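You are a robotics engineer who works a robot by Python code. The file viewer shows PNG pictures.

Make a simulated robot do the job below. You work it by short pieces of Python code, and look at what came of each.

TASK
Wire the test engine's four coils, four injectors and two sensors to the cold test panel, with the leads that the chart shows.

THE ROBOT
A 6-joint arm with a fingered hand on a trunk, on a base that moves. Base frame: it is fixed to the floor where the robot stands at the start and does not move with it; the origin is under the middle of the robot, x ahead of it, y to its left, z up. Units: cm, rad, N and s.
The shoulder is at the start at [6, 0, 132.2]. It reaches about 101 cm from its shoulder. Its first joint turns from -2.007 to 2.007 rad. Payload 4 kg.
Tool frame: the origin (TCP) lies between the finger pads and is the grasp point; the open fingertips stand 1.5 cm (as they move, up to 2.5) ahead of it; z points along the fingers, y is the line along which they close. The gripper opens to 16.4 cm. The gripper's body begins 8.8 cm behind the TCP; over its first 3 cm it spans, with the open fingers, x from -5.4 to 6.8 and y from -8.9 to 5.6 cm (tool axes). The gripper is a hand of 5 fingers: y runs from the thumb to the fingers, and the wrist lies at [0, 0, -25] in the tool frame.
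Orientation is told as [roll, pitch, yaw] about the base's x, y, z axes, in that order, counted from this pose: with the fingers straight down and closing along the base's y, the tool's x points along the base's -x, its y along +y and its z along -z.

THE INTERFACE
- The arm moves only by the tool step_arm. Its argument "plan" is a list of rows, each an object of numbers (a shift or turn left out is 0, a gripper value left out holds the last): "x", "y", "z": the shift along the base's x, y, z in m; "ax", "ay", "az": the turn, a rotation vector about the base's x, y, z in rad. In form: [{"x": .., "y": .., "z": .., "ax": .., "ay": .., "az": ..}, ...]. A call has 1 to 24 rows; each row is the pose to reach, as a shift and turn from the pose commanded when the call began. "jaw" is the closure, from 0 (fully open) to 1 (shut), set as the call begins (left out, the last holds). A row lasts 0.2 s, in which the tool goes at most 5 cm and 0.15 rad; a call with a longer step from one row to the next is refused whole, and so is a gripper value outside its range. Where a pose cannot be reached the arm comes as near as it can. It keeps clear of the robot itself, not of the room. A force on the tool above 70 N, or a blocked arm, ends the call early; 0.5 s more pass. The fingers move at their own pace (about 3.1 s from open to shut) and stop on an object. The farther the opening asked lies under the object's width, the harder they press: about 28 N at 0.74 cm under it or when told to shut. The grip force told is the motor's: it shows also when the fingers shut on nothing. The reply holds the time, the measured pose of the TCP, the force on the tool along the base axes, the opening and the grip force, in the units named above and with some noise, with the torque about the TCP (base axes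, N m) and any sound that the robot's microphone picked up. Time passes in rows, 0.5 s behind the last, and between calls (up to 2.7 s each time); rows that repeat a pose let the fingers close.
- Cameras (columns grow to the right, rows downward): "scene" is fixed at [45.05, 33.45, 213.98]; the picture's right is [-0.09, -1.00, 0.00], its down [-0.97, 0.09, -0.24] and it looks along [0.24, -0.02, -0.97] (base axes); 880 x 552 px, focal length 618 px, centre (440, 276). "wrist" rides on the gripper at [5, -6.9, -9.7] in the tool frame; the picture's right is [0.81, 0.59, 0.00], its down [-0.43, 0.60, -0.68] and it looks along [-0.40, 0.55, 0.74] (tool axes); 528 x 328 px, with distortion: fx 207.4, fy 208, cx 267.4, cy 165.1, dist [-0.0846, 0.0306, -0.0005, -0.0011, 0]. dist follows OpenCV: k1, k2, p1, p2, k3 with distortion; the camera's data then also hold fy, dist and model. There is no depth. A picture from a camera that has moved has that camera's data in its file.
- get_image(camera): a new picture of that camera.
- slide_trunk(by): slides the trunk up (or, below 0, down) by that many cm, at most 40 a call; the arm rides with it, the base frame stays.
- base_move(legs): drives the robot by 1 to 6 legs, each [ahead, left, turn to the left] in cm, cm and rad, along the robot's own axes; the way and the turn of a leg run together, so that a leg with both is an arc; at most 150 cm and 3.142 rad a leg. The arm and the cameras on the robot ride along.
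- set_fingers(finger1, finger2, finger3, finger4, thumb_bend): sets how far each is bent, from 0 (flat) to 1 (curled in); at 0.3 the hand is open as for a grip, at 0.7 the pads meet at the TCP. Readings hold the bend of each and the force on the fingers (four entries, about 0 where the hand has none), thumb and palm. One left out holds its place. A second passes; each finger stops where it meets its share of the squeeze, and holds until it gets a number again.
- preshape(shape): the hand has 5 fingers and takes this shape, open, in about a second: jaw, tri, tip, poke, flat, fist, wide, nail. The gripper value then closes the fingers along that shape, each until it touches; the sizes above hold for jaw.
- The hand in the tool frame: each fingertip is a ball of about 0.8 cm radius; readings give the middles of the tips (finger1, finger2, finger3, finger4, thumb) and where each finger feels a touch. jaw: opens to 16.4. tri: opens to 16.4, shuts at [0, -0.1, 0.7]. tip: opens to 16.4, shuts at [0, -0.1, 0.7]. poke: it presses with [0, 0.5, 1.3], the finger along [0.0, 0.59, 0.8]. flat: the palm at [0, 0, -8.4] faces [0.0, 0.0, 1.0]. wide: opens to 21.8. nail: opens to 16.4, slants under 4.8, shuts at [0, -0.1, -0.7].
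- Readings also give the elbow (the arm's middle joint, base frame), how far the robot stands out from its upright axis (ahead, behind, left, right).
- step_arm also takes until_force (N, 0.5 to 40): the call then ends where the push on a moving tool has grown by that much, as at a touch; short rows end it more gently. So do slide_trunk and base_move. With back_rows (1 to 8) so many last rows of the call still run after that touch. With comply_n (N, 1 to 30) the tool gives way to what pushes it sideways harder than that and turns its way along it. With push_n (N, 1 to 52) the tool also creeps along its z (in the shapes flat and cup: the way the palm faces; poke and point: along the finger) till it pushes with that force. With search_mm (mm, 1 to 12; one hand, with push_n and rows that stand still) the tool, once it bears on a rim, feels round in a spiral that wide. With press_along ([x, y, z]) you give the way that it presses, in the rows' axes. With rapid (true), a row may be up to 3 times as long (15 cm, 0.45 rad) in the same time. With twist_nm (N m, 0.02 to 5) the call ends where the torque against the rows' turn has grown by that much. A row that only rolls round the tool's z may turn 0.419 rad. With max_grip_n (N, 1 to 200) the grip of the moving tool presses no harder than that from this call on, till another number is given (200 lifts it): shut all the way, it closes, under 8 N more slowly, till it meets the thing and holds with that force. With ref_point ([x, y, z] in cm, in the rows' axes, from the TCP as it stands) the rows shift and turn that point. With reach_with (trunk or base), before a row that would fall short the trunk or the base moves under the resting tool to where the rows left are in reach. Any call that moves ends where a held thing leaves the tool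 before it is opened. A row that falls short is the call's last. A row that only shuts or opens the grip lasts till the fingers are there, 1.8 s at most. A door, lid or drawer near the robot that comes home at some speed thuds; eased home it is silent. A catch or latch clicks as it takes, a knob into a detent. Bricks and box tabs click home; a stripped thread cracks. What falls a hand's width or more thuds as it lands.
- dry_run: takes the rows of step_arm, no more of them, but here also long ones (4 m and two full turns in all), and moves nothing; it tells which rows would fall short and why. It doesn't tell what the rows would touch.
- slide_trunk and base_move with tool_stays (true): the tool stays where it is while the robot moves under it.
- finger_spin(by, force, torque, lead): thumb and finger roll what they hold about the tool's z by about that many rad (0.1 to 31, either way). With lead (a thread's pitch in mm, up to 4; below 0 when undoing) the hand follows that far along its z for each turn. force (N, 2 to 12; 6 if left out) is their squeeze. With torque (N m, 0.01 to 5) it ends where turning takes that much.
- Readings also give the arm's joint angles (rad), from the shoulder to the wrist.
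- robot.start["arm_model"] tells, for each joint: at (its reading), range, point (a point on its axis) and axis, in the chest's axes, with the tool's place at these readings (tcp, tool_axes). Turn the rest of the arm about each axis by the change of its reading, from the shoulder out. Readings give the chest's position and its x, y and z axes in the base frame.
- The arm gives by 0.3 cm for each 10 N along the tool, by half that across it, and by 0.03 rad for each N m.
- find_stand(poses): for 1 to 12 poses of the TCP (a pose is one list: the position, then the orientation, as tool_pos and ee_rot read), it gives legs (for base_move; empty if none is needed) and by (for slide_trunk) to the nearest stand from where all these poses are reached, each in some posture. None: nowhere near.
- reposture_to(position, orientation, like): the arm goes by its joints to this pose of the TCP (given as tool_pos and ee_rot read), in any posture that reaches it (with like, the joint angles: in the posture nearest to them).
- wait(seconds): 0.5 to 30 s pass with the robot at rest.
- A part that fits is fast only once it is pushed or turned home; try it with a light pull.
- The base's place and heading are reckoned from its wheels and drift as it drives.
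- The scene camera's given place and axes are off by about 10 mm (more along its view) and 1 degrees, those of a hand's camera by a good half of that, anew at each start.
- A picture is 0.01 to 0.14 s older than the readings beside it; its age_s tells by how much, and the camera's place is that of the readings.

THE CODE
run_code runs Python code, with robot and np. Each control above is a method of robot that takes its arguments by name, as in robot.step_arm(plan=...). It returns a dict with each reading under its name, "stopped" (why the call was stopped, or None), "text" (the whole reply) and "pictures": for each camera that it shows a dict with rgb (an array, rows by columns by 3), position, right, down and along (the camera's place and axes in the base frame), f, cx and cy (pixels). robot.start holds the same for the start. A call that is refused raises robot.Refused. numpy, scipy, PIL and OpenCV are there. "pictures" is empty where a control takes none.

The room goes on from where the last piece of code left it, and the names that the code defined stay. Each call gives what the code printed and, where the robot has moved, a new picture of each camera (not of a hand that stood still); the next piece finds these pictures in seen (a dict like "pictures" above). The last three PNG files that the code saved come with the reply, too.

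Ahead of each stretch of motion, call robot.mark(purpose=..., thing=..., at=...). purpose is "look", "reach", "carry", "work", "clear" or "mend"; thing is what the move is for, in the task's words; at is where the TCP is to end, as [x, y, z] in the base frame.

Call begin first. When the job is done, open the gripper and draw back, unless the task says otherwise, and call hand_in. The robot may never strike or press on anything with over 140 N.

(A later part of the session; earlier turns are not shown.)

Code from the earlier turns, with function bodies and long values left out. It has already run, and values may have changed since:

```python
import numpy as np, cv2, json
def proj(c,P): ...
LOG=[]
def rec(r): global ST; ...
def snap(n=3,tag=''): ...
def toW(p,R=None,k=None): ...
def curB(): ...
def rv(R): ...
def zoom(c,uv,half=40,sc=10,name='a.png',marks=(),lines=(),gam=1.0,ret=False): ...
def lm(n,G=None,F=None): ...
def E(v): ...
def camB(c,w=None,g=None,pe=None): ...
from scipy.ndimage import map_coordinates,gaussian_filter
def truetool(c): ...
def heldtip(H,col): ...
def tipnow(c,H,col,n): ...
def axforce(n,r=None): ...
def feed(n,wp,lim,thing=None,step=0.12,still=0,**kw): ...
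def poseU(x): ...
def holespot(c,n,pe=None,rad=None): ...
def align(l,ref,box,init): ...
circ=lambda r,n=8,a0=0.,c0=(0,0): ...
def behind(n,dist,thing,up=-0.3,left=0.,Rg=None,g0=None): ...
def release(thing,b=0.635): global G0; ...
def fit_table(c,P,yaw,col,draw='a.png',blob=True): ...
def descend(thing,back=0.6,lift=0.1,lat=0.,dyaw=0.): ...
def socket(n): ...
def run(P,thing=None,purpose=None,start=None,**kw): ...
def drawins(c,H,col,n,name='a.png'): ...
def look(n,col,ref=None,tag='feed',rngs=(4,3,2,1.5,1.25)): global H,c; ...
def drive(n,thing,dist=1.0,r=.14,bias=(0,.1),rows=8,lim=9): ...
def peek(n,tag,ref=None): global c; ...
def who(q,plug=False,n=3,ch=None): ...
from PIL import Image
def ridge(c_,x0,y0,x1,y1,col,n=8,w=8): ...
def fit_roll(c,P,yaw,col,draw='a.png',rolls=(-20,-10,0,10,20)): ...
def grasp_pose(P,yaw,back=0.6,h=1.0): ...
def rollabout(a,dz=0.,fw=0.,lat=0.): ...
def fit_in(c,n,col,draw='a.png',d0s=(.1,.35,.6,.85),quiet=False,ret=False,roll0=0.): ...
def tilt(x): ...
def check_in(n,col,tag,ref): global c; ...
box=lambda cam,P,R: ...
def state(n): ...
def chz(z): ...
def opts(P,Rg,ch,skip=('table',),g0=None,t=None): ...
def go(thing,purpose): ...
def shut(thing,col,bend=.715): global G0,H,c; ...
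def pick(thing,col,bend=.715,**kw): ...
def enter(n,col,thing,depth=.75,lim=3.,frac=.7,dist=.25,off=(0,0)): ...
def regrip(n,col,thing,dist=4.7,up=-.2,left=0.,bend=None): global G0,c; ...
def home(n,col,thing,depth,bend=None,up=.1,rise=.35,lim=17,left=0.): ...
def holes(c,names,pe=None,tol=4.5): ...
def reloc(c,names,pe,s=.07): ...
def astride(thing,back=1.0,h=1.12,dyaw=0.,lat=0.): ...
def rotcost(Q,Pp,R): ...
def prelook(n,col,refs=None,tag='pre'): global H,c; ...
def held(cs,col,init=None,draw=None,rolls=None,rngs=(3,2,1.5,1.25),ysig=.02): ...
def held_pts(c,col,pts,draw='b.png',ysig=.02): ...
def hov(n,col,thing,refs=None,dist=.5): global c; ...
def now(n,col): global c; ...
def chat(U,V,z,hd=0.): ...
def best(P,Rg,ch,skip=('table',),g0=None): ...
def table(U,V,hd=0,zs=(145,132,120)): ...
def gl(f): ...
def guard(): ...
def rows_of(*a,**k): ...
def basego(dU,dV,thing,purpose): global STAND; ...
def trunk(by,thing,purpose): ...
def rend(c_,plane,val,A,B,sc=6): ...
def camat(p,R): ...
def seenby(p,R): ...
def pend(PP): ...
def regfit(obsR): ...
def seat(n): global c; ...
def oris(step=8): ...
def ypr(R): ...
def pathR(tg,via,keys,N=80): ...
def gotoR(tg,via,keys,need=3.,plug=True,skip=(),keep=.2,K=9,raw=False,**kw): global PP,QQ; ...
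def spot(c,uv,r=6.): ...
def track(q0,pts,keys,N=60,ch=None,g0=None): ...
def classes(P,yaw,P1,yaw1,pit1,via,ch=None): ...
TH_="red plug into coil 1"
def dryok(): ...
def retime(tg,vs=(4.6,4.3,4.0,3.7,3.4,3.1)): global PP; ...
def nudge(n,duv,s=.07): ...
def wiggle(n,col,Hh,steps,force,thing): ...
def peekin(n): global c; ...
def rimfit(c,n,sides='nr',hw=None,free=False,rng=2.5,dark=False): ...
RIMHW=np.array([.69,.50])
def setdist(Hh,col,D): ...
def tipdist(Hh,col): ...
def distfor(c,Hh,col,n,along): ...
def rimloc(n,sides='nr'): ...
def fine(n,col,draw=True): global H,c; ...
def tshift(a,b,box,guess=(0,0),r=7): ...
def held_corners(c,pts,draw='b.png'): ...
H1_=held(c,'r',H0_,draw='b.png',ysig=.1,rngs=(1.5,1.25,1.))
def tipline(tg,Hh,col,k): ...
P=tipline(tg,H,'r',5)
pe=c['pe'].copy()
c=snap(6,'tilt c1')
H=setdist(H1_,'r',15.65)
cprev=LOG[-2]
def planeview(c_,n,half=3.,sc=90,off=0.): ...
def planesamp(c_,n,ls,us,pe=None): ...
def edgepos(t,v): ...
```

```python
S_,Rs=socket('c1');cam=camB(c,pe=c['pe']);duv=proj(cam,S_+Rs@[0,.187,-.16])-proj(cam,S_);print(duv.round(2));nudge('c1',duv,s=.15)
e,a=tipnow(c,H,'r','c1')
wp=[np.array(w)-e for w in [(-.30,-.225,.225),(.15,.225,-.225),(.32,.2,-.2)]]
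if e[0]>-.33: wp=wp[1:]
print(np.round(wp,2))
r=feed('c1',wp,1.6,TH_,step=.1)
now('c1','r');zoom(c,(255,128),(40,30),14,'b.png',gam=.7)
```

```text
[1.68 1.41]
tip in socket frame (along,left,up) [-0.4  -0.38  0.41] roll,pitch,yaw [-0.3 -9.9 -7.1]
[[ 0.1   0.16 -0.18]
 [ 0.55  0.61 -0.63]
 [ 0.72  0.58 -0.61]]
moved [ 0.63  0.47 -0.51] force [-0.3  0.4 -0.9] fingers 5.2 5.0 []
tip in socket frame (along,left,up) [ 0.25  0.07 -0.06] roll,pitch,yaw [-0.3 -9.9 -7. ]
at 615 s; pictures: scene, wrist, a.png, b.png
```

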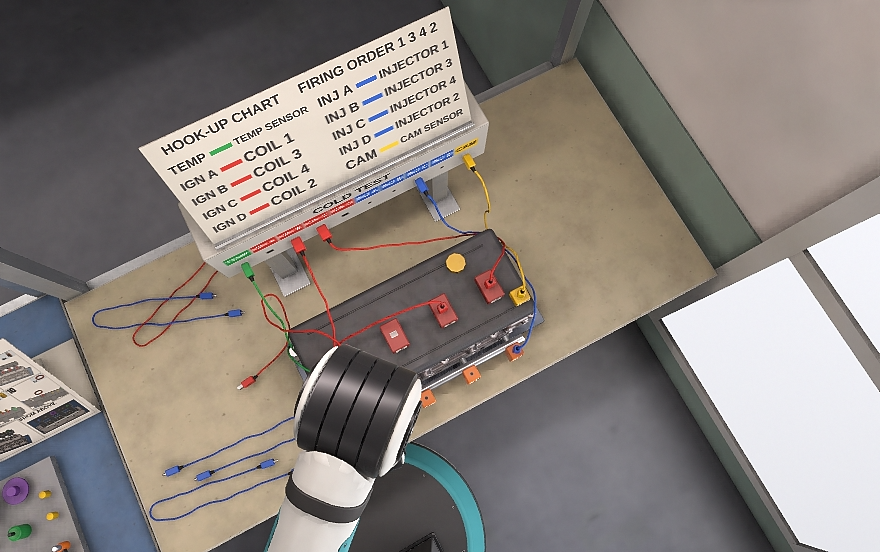

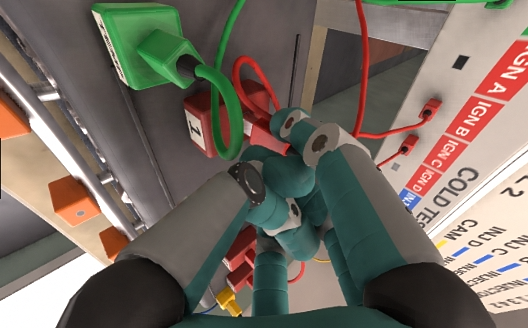

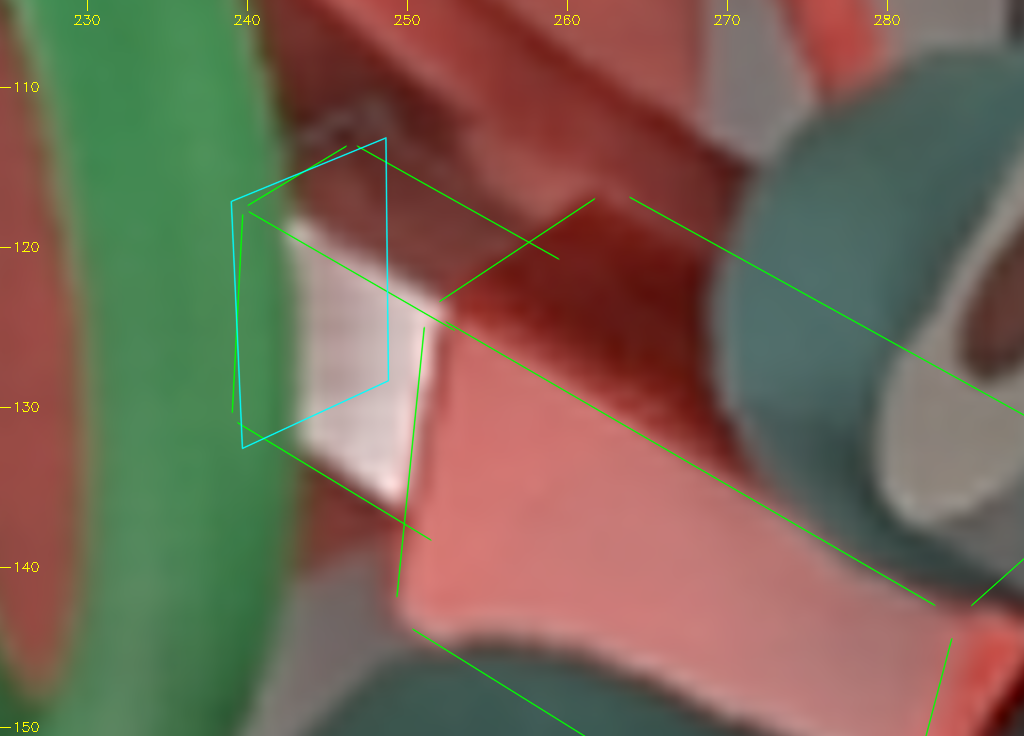

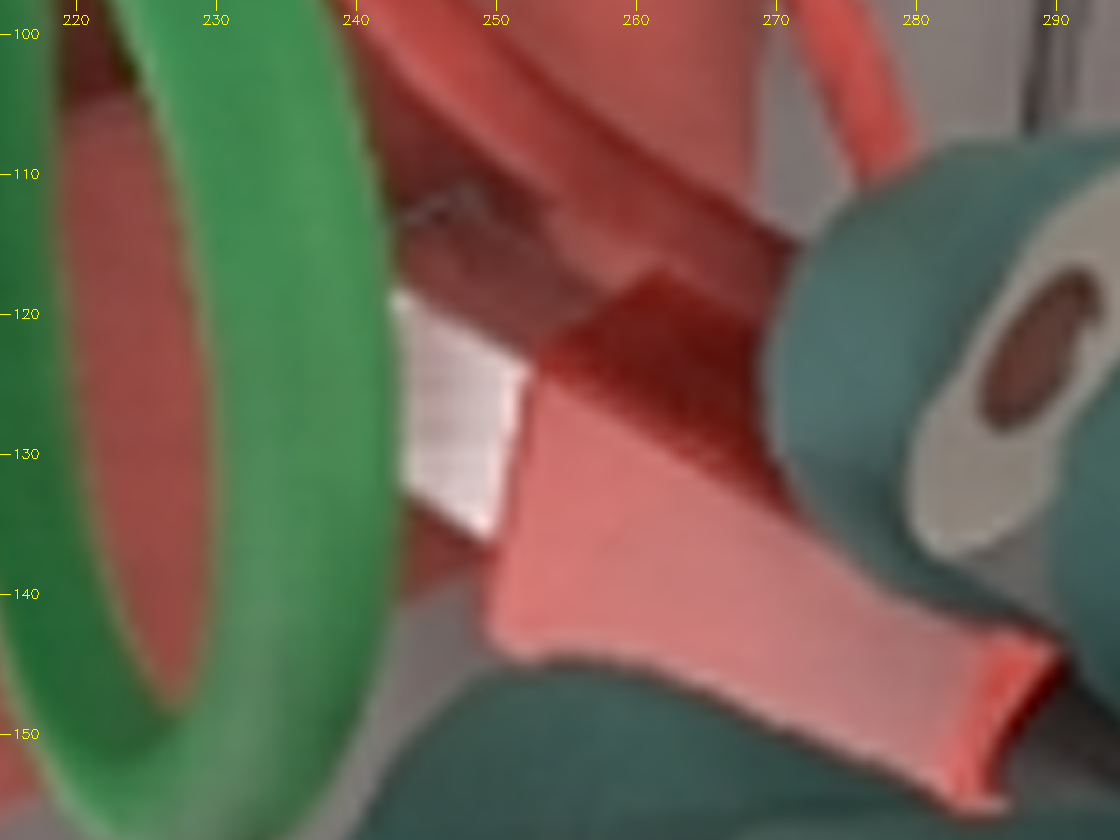

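```python
def righten(n,col,thing,adv,frac=1.,lat=(0,0),lim=2.5,k=6):
    p,R=truetool(c);t,Rp=heldtip(H,col);S_,Rs=socket(n);p0,R0=curB()
    if col=='r': a=rv(Rs@Rp.T@R.T)*frac
    else:
        x=R@Rp[:,0];ax=np.cross(x,Rs[:,0]);a=frac*ax/max(np.linalg.norm(ax),1e-9)*np.arcsin(np.linalg.norm(ax))
    t0=p0+R0@t;P=[]
    for u in np.arange(1,k+1)/k:
        Rn=E(a*u)@R0;P.append((t0+Rs@np.array([adv*u,lat[0]*u,lat[1]*u])-Rn@t,Rn))
    robot.mark(purpose="work",thing=thing,at=[float(v) for v in toW(P[-1][0])])
    r=rec(robot.step_arm(plan=rows_of(P,(p0,R0)),until_force=lim));p1,R1=curB()
    print('tip moved',(Rs.T@(p1+R1@t-t0)).round(2),'turned %.1f'%np.degrees(np.linalg.norm(rv(R1@R0.T))),'force',axforce(n).round(1),'fingers',r['finger forces'][0:3:2],r['stopped'] and r['stopped'][:40]);return r
r=righten('c1','r',TH_,.3,frac=.6,lat=(0,0),lim=2.)
now('c1','r');zoom(c,(255,128),(40,30),14,'b.png',gam=.7)
```

```text
tip moved [ 0.13  0.11 -0.02] turned 2.2 force [-0.2  0.1  0.1] fingers [5.4, 5.3] stopped in row 3: the force on the tool 
tip in socket frame (along,left,up) [ 0.33  0.14 -0.13] roll,pitch,yaw [-0.1 -8.1 -5.8]
at 616 s; pictures: scene, wrist, a.png, b.png
```

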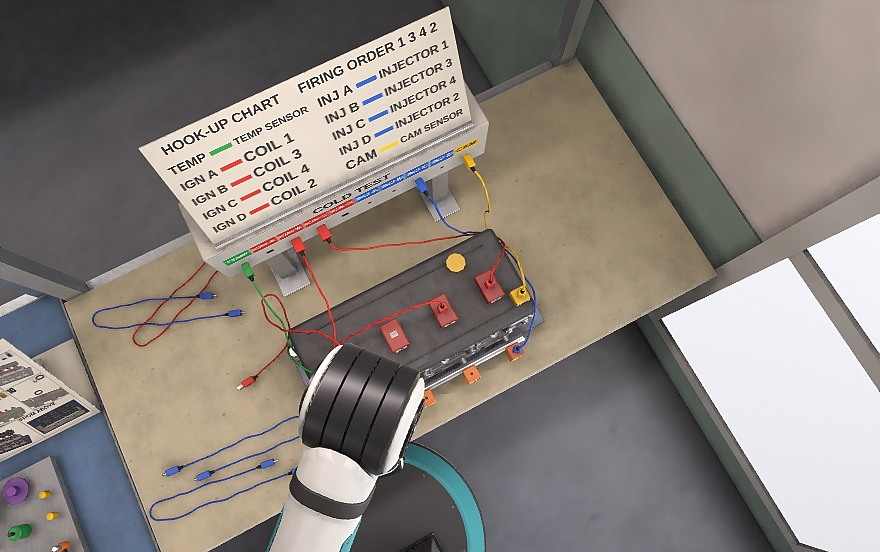

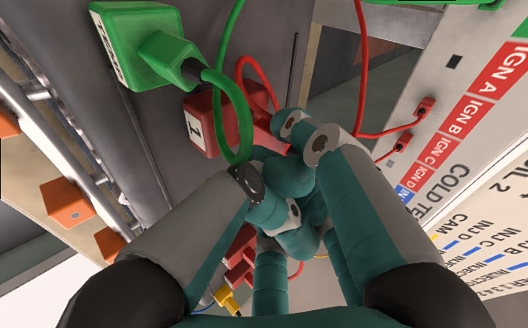

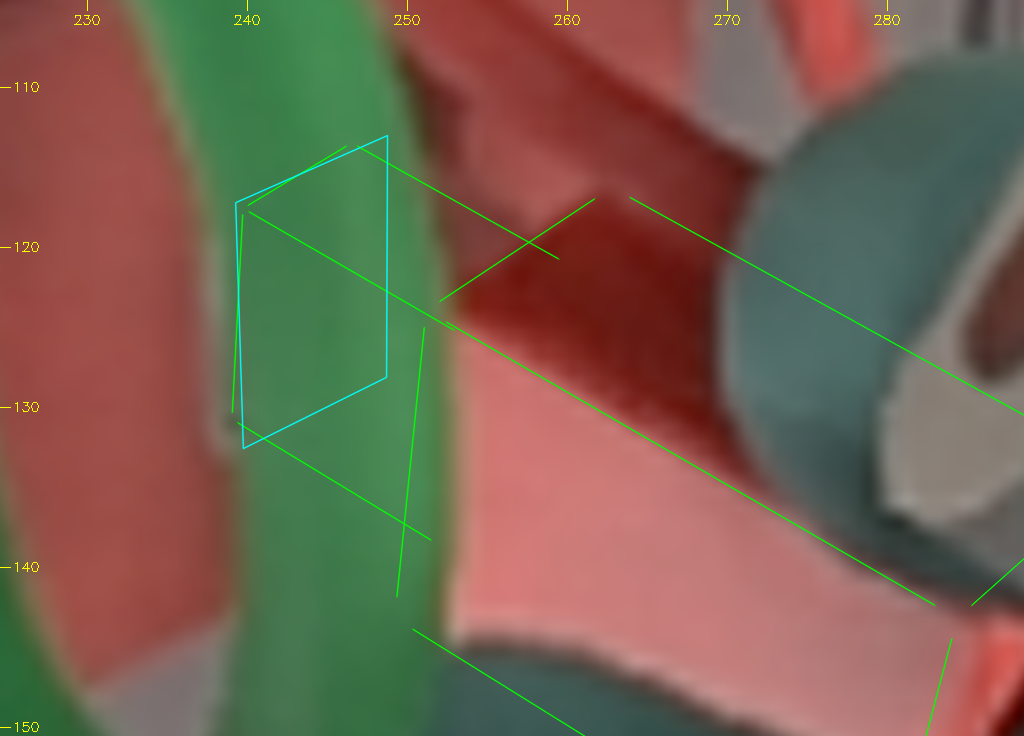

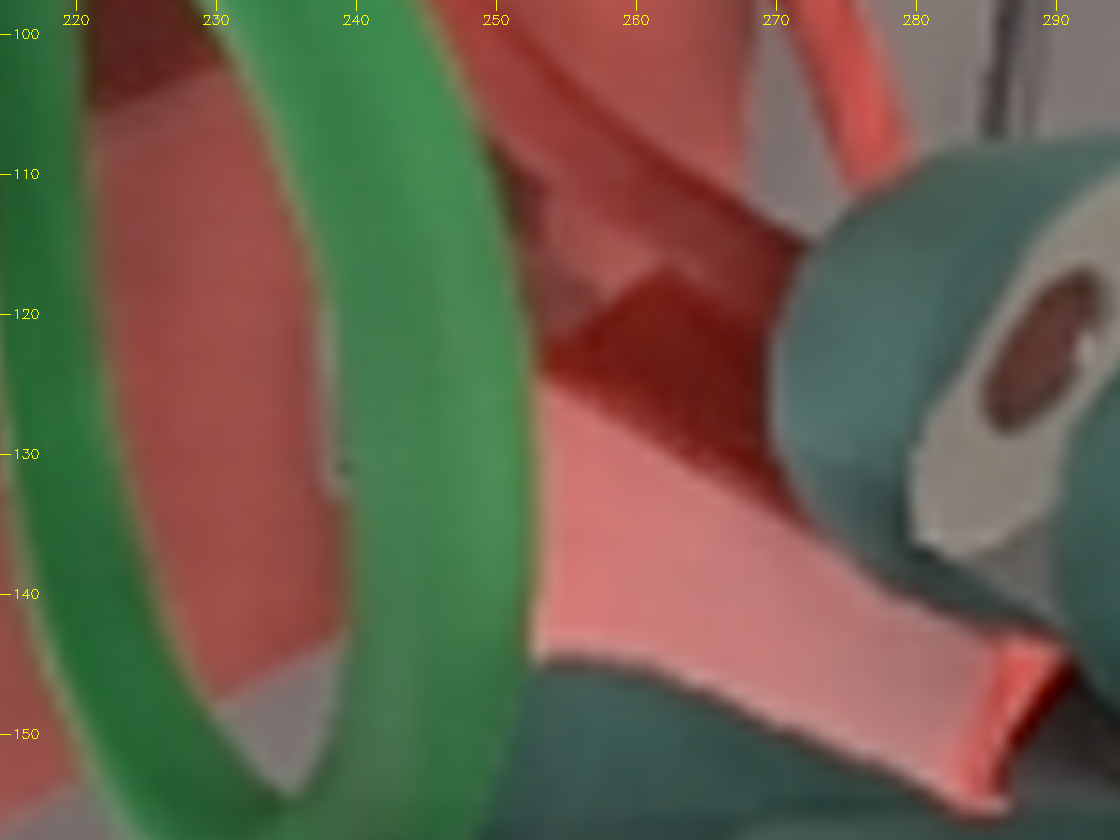

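```python
c_a=c
r=feed('c1',[(.22,-.06,.06)],3.5,TH_,step=.08,still=3)
now('c1','r');zoom(c,(255,128),(40,30),14,'b.png',gam=.7)
print(tshift(c_a,c,(280,140,294,158),(0,0)) if True else '')
```

```text
moved [ 0.14 -0.03 -0.14] force [-3.7  0.4  1. ] fingers 6.1 6.2 ['mean force: [-0.12, -0.25, 3.63]']
tip in socket frame (along,left,up) [ 0.5   0.17 -0.26] roll,pitch,yaw [-0.1 -7.6 -5.6]
(array([1.33, 0.5 ]), 0.98)
at 618 s; pictures: scene, wrist, a.png, b.png
```

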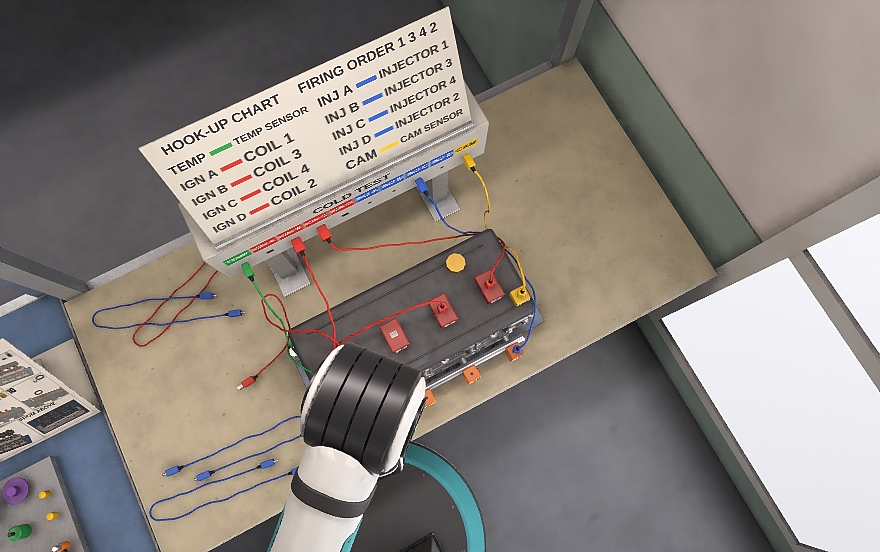

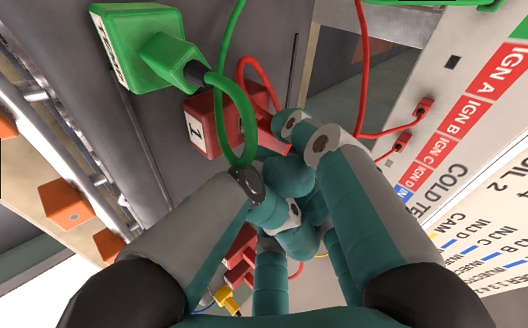

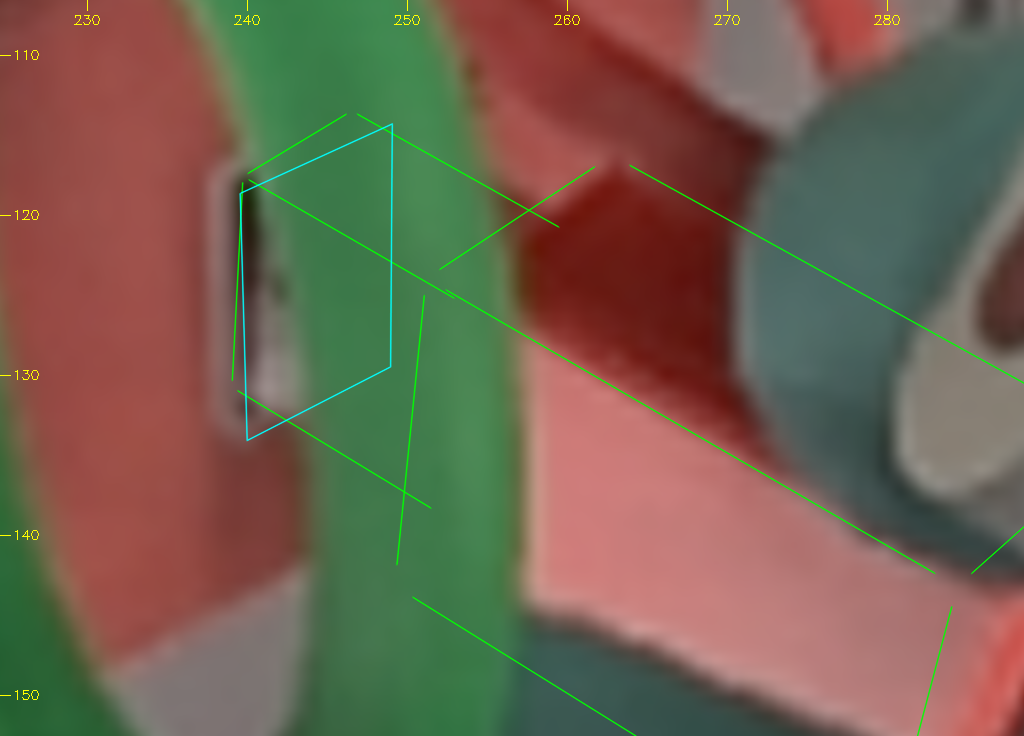

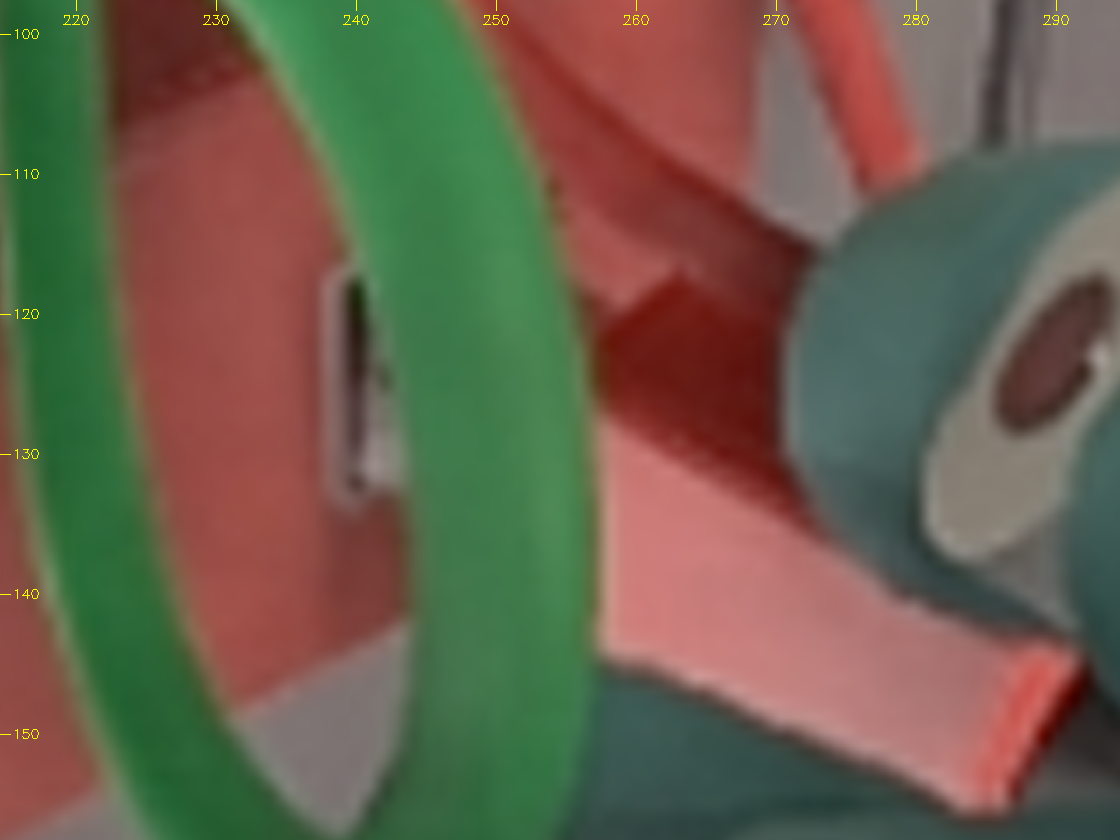

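```python
idx=[i for i,l in enumerate(LOG) if any(k in l['tag'] for k in('c3','c4'))];print([(i,LOG[i]['tag']) for i in idx])
ims=[]
for i in idx:
    l=LOG[i]
    if l['tag'].startswith(('in','behind')):
        im=zoom(l,(252,125),(22,18),9,None,gam=.7,ret=True);cv2.putText(im,str(i)+l['tag'],(5,310),0,.6,(255,255,255),2);ims.append(im)
im=zoom(c,(252,125),(22,18),9,None,gam=.7,ret=True);ims.append(im)
while len(ims)%3: ims.append(0*im)
Image.fromarray(np.vstack([np.hstack(ims[i:i+3]) for i in range(0,len(ims),3)])).save('a.png')
```

```text
[(18, 'over c4'), (20, 'hover c4'), (21, 'touch c4'), (22, 'push c4'), (23, 'search c4'), (24, 'push2 c4'), (25, 'behind c4'), (26, 'relief c4'), (27, 'press c4'), (28, 'pull c4'), (29, 'open c4'), (30, 'pulled c4'), (31, 'repressed c4'), (114, 'pre c3'), (115, 'hover c3'), (116, 'enter c3'), (117, 'press c3'), (118, 'feed c3'), (119, 'behind c3'), (120, 'home c3')]
at 618 s; pictures: a.png
```

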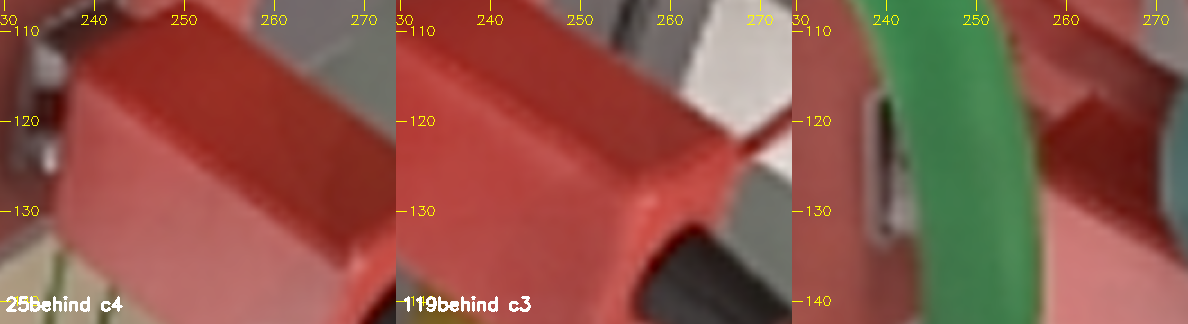

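```python
ims=[]
for i in [21,22,23,24,115,116,117,118,len(LOG)-3,len(LOG)-2,len(LOG)-1]:
    l=LOG[i];n=l['tag'].split()[-1];uv=proj(camB(l,pe=l.get('pe')),lm(n))
    im=zoom(l,uv+[5,2],(16,15),10,None,gam=.7,ret=True);cv2.putText(im,str(i)+l['tag'],(5,290),0,.6,(255,255,255),2);ims.append(im)
while len(ims)%4: ims.append(0*im)
Image.fromarray(np.vstack([np.hstack(ims[i:i+4]) for i in range(0,len(ims),4)])).save('a.png')
```

```text
at 618 s; pictures: a.png
```

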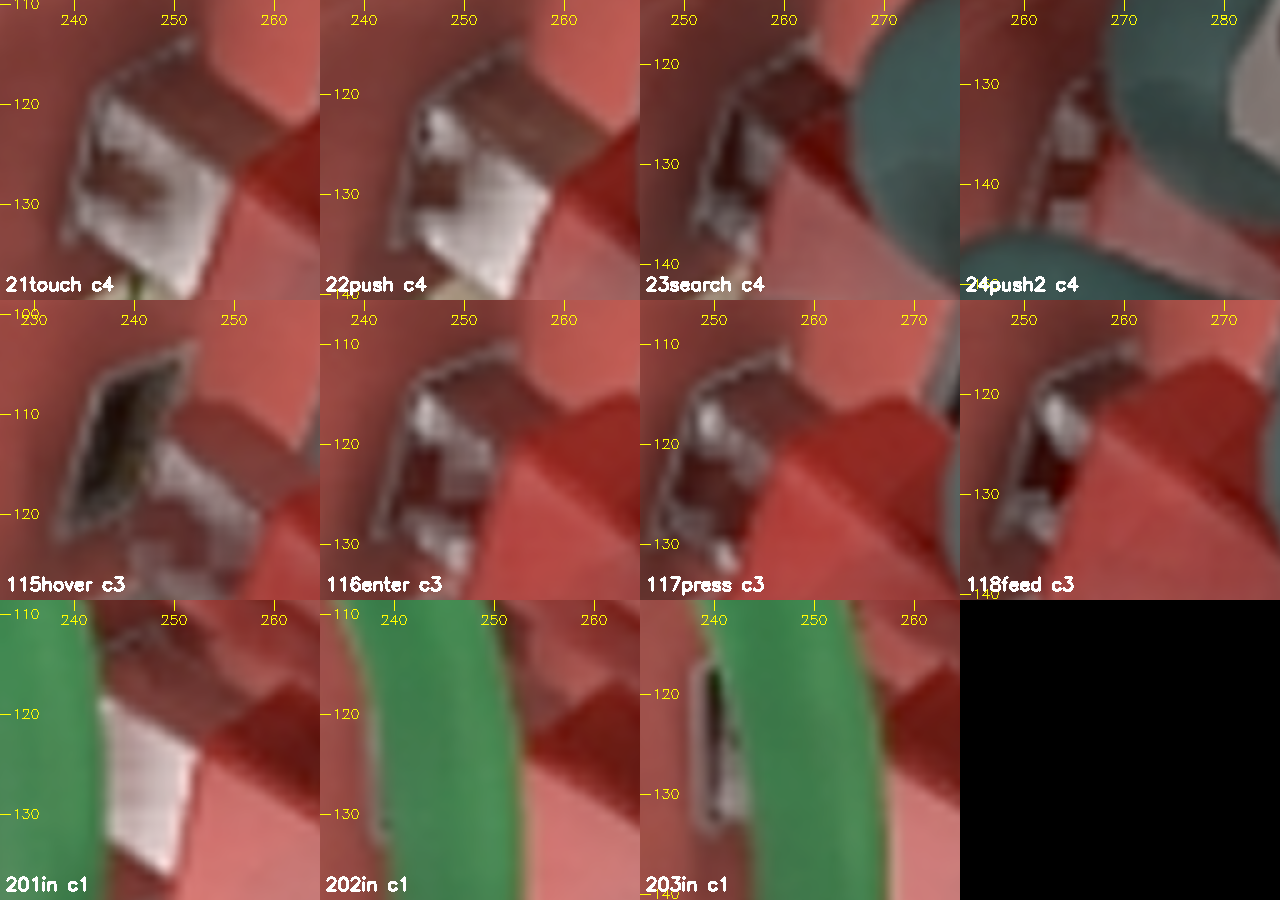

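```python
pe=c['pe'].copy();c=snap(12,'in c1');c['pe']=pe
zoom(c,(243,125),(12,13),36,'a.png',gam=.7)
np.set_printoptions(linewidth=200)
print(np.arange(235,246));print(np.c_[np.arange(113,137),c['rgb'][113:137,235:246,2]])
l=LOG[201];zoom(l,(249,120),(13,13),36,'b.png',gam=.5)
l=LOG[199];print(l['tag']);zoom(l,(241,122),(13,13),36,'c.png',gam=.6)
```

```text
[235 236 237 238 239 240 241 242 243 244 245]
[[113  41  40  39  40  52  53  49  46  43  41  41]
 [114  41  40  38  37  49  55  50  47  44  42  41]
 [115  42  40  38  35  38  58  53  50  45  42  41]
 [116  42  39  38  37  42  65  56  49  45  42  42]
 [117  42  38  37  54  66  53  57  49  45  42  41]
 [118  40  38  38  70  45  12  61  50  45  42  42]
 [119  41  37  37  70  38   2  49  50  45  43  42]
 [120  42  38  37  69  40   3  45  52  45  42  42]
 [121  43  37  37  69  42   4  35  54  46  42  42]
 [122  42  36  35  67  42   7  36  56  46  43  41]
 [123  43  37  36  67  43  12  41  54  48  43  42]
 [124  42  37  34  64  44  11  38  38  50  44  43]
 [125  41  38  36  60  45  22  54  38  51  44  43]
 [126  42  38  35  62  49  30  61  60  53  45  45]
 [127  42  39  35  60  51  31  67  65  59  46  45]
 [128  41  39  36  61  53  31  67  69  64  47  45]
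 [129  41  39  38  61  53  34  82  84  73  48  46]
 [130  41  39  38  60  54  49  92  88  78  53  47]
 [131  41  39  37  56  53  57  98  90  76  52  46]
 [132  42  41  39  56  51  30  66  69  65  50  44]
 [133  41  40  39  47  57  47  42  34  40  44  45]
 [134  40  40  38  35  41  42  29  25  29  41  45]
 [135  40  40  39  32  29  29  28  24  25  39  43]
 [136  40  39  38  31  27  26  26  23  22  34  43]]
hover c1 again
at 618 s; pictures: a.png, b.png, c.png
```

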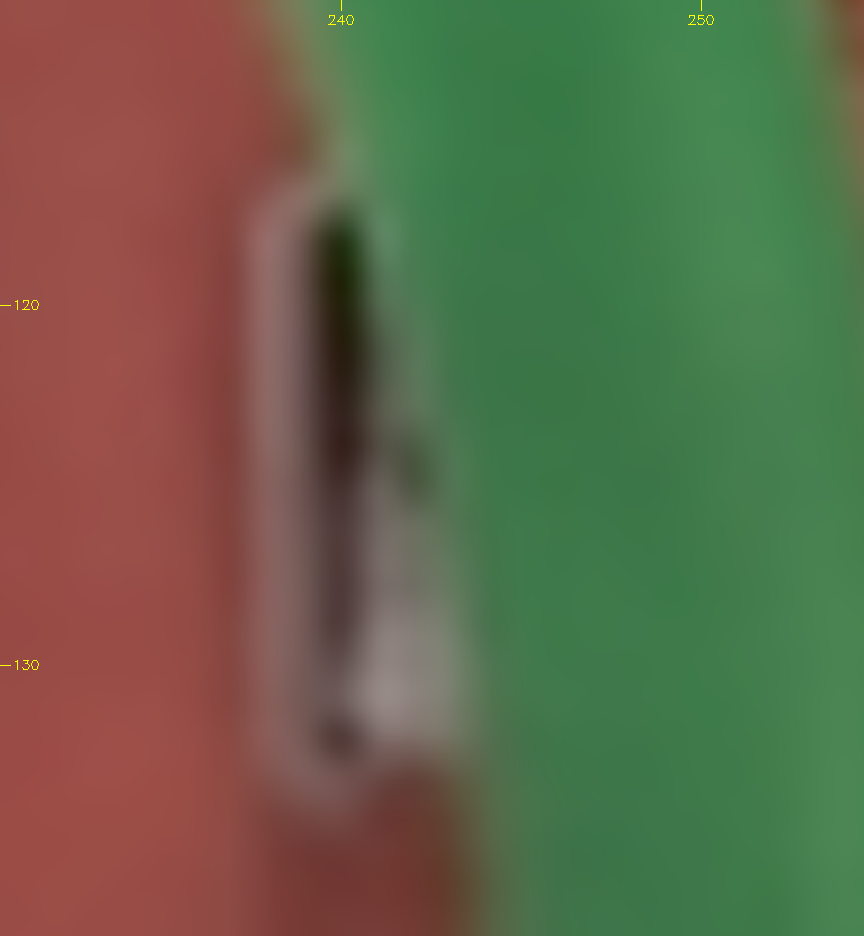

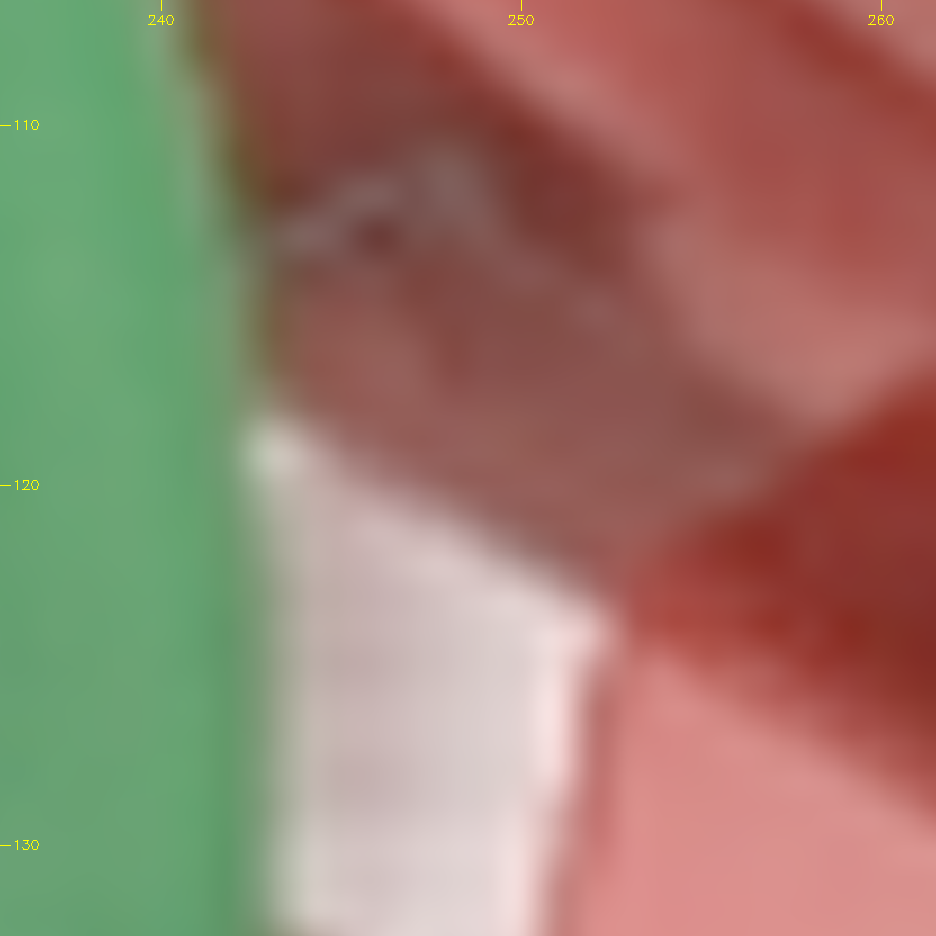

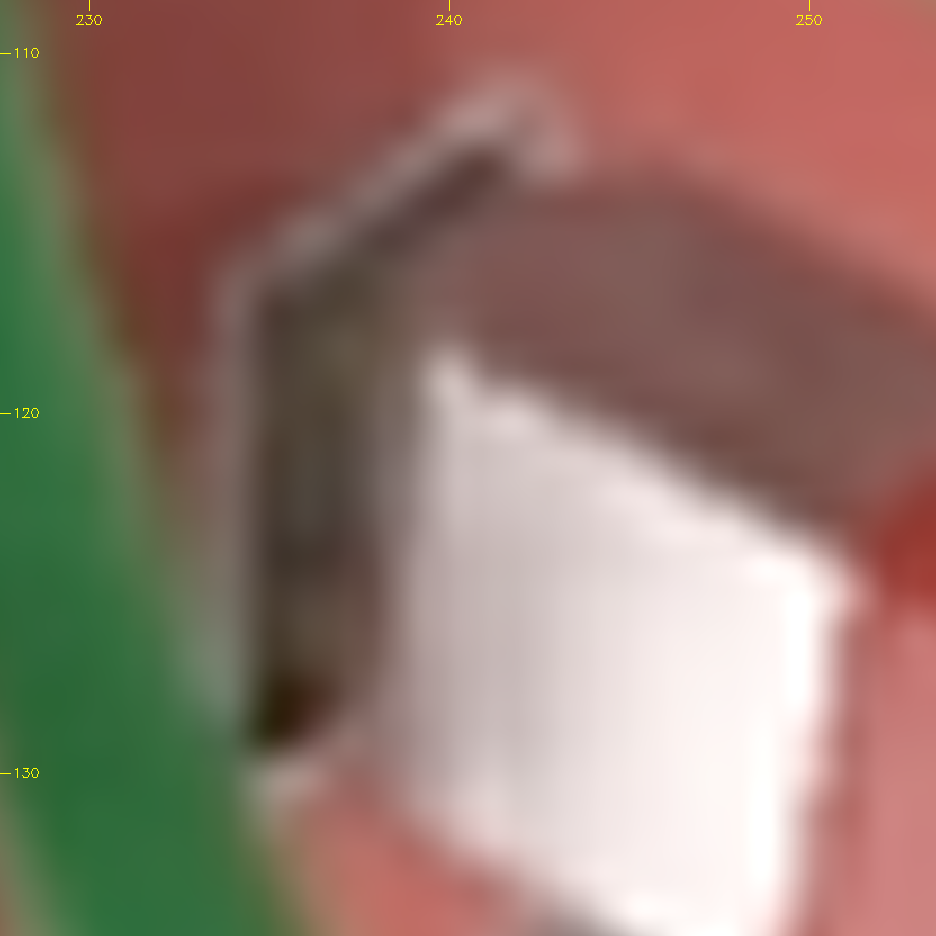

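```python
print(RIMHW)
S_,Rs=socket('c1');cam=camB(c,pe=c['pe']);print(proj(cam,S_+np.array([[0,-RIMHW[0],RIMHW[1]],[0,RIMHW[0],RIMHW[1]]])@Rs.T).round(1))
x,s=rimfit(c,'c1','n');print(x,s)
nudge('c1',(x[0],-1.3),s=.15);cam=camB(c,pe=c['pe']);print(proj(cam,S_+np.array([[0,-RIMHW[0],RIMHW[1]],[0,RIMHW[0],RIMHW[1]]])@Rs.T).round(1))
tipnow(c,H,'r','c1')
zoom(c,(262,134),(38,28),15,'a.png',gam=.7)
zoom(LOG[200],(262,134),(38,28),15,'b.png',gam=.7)
```

```text
[0.69 0.5 ]
[[238.8 118.3]
 [239.3 134.9]]
[-0.8  -2.25] 0.8105030059814453
[[238.  116.9]
 [238.6 133.7]]
tip in socket frame (along,left,up) [ 0.43  0.24 -0.27] roll,pitch,yaw [-0.1 -7.6 -5.6]
at 618 s; pictures: a.png, b.png
```

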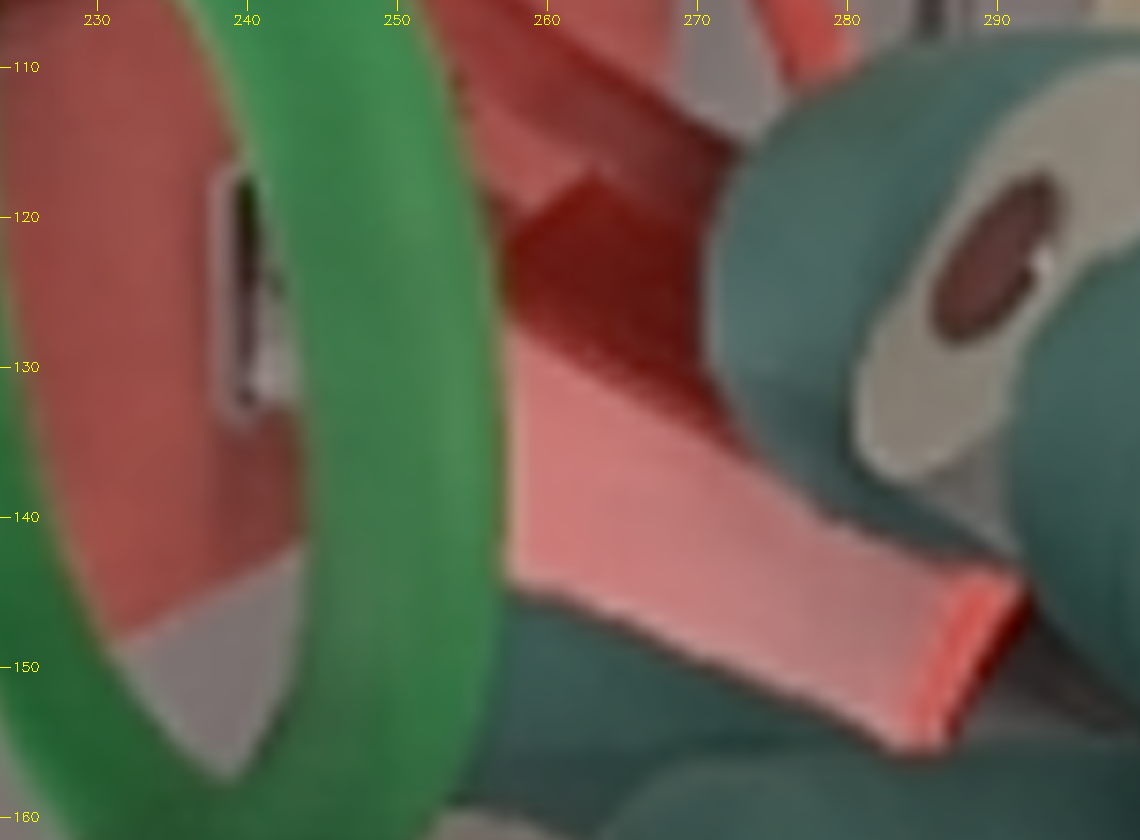

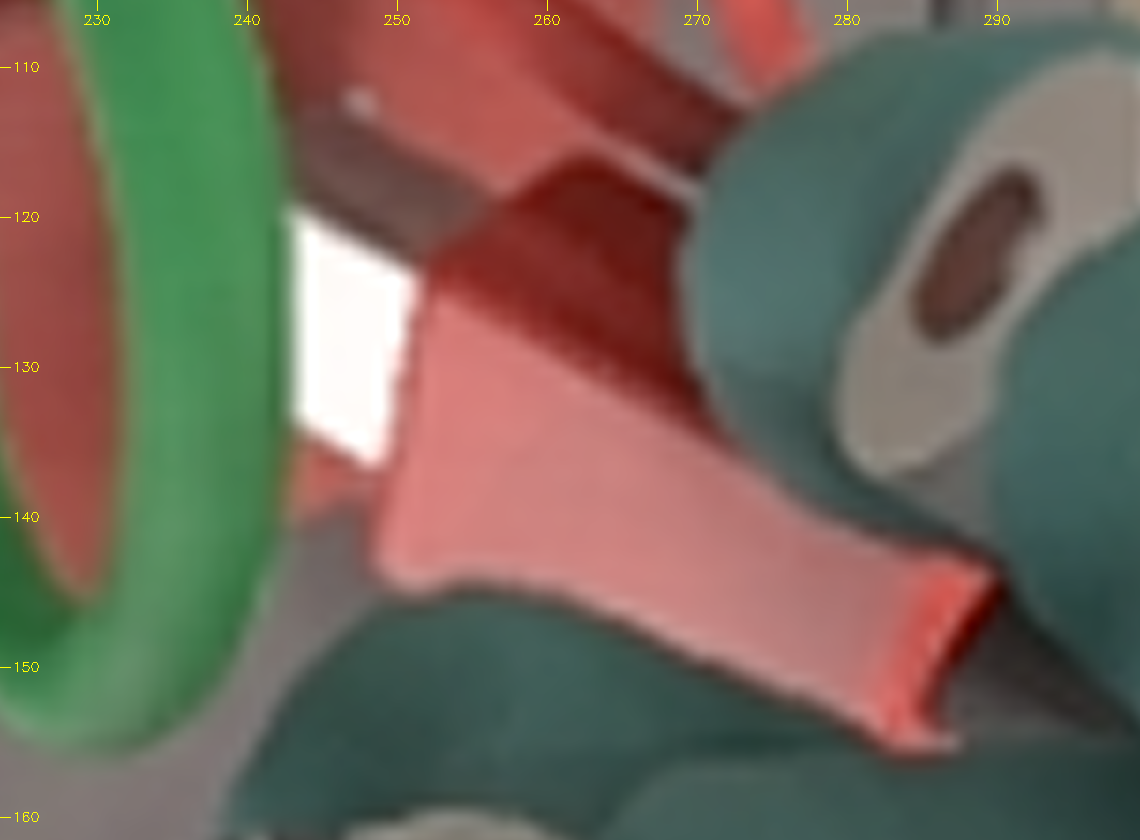

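```python
print([(i,l['tag']) for i,l in enumerate(LOG)])
```

```text
[(0, 'start'), (1, 'above R1'), (2, 'way'), (3, 'look R1a'), (4, 'first'), (5, 'tuck'), (6, 'tuck'), (7, 'at R1a'), (8, 'closed R1a'), (9, 'reopen R1a'), (10, 'bad2'), (11, 'free'), (12, 'turned'), (13, 'thumb in'), (14, 'look R1a 2'), (15, 'at R1a 2'), (16, 'closed 2'), (17, 'lifted'), (18, 'over c4'), (19, 'firm'), (20, 'hover c4'), (21, 'touch c4'), (22, 'push c4'), (23, 'search c4'), (24, 'push2 c4'), (25, 'behind c4'), (26, 'relief c4'), (27, 'press c4'), (28, 'pull c4'), (29, 'open c4'), (30, 'pulled c4'), (31, 'repressed c4'), (32, 'look R1b'), (33, 'look R1b'), (34, 'down R1b'), (35, 'held R1b'), (36, 'pre IGNC'), (37, 'hover IGNC'), (38, 'mouth IGNC'), (39, 'feed IGNC'), (40, 'feed IGNC'), (41, 'mouth IGNC'), (42, 'feed pIGNC'), (43, 'press pIGNC'), (44, 'press pIGNC'), (45, 'behind IGNC'), (46, 'relief IGNC'), (47, 'home IGNC'), (48, 'again'), (49, 'again'), (50, 'again'), (51, 'home IGNC'), (52, 'home IGNC'), (53, 'mouth gap'), (54, 'over Bu'), (55, 'held Bu'), (56, 'Bu up'), (57, 'Bu low'), (58, 'Bu laid'), (59, 'look BA'), (60, "held blue lead's first plug"), (61, 'pre i4'), (62, 'hover i4'), (63, 'feed i4'), (64, 'feed i4'), (65, 'feed i4'), (66, 'feed i4'), (67, 'feed i4'), (68, 'behind i4'), (69, 'home i4'), (70, 'look BB'), (71, "held blue lead's second plug"), (72, 'arc INJC'), (73, 'pre INJC'), (74, 'hover INJC'), (75, 'feed pINJC'), (76, 'drive pINJC'), (77, 'firm pINJC'), (78, 'out INJC'), (79, 'top BB'), (80, ''), (81, 'refirm'), (82, 'fallen 1'), (83, 'fallen 2'), (84, 'over cord'), (85, 'astride cord'), (86, 'caged cord'), (87, 'caged cord'), (88, 'lift cord'), (89, 'lift cord b'), (90, 'swing out'), (91, 'laid'), (92, 'drawn'), (93, 'laid 2'), (94, 'cord let go'), (95, 'look BB2'),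 (96, 'astride BB'), (97, "held blue lead's second plug"), (98, 'pre INJC 2'), (99, 'hover pINJC'), (100, 'feed pINJC'), (101, 'feed pINJC'), (102, 'open INJC'), (103, 'behind INJC'), (104, 'home INJC'), (105, 'level INJC'), (106, 'centre pINJC'), (107, 'centre2 pINJC'), (108, 'push8 pINJC'), (109, 'push15 pINJC'), (110, 'push15b pINJC'), (111, 'done INJC'), (112, 'look R2B'), (113, "held second red lead's first plug"), (114, 'pre c3'), (115, 'hover c3'), (116, 'enter c3'), (117, 'press c3'), (118, 'feed c3'), (119, 'behind c3'), (120, 'home c3'), (121, 'look R2A'), (122, "held second red lead's other plug"), (123, 'set R2A'), (124, 'tip R2A'), (125, 'tipped'), (126, 'look R2A 2'), (127, 'astride R2A'), (128, "held second red lead's other plug"), (129, 'pre IGNB'), (130, 'hover IGNB'), (131, 'enter IGNB'), (132, 'enter IGNB 2'), (133, 'feed IGNB'), (134, 'behind pIGNB'), (135, 'home IGNB'), (136, 'look Y2'), (137, "held yellow lead's first plug"), (138, 'pre cam'), (139, 'pre cam'), (140, 'hover cam'), (141, 'hover cam'), (142, 'in cam'), (143, 'in cam'), (144, 'behind cam'), (145, 'home cam'), (146, "look yellow lead's second plug"), (147, "held yellow lead's second plug"), (148, 'pre pCAM'), (149, 'hover pCAM'), (150, 'in pCAM'), (151, 'in pCAM'), (152, 'behind pCAM'), (153, 'home pCAM'), (154, 'over green'), (155, "look green lead's first plug"), (156, "held green lead's first plug"), (157, 'overhead'), (158, 'carry'), (159, 'carry left'), (160, 'carry left'), (161, 'pre pTEMP'), (162, 'hover pTEMP'), (163, 'in pTEMP'), (164, 'in pTEMP'), (165, 'behind pTEMP'), (166, 'home pTEMP'), (167, 'rel'), (168, 'over G2'), (169, "held green lead's second plug"), (170, 'pre temp'), (171, 'pre temp'), (172, 'hover temp'), (173, 'in temp'), (174, 'in temp'), (175, 'behind temp'),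 (176, 'home temp'), (177, 'rel temp'), (178, 'look red lead for coil 1, first plug'), (179, 'held red lead for coil 1, first plug'), (180, 'pre c1'), (181, 'hover c1'), (182, 'in c1'), (183, 'rim c1'), (184, 'in c1'), (185, 'rim c1'), (186, 'rim c1'), (187, 'hover c1'), (188, 'in c1'), (189, 'in c1'), (190, 'hover c1'), (191, 'in c1'), (192, 'in c1'), (193, 'hover c1'), (194, 'fine c1'), (195, 'in c1'), (196, 'in c1'), (197, 'in c1'), (198, 'fine c1'), (199, 'hover c1 again'), (200, 'tilt c1'), (201, 'in c1'), (202, 'in c1'), (203, 'in c1'), (204, 'in c1')]
at 618 s; pictures: none, as the robot has not moved
```

```python
ims=[]
for i in [17,18,20,35,36,37,113,114,128,129,130,122,179,180,181,193]:
    l=LOG[i];im=zoom(l,(250,126),(18,15),9,None,gam=.7,ret=True);cv2.putText(im,str(i)+l['tag'][:22],(5,260),0,.55,(0,255,255),2);ims.append(im)
Image.fromarray(np.vstack([np.hstack(ims[i:i+4]) for i in range(0,len(ims),4)])).save('a.png')
```

```text
at 618 s; pictures: a.png
```

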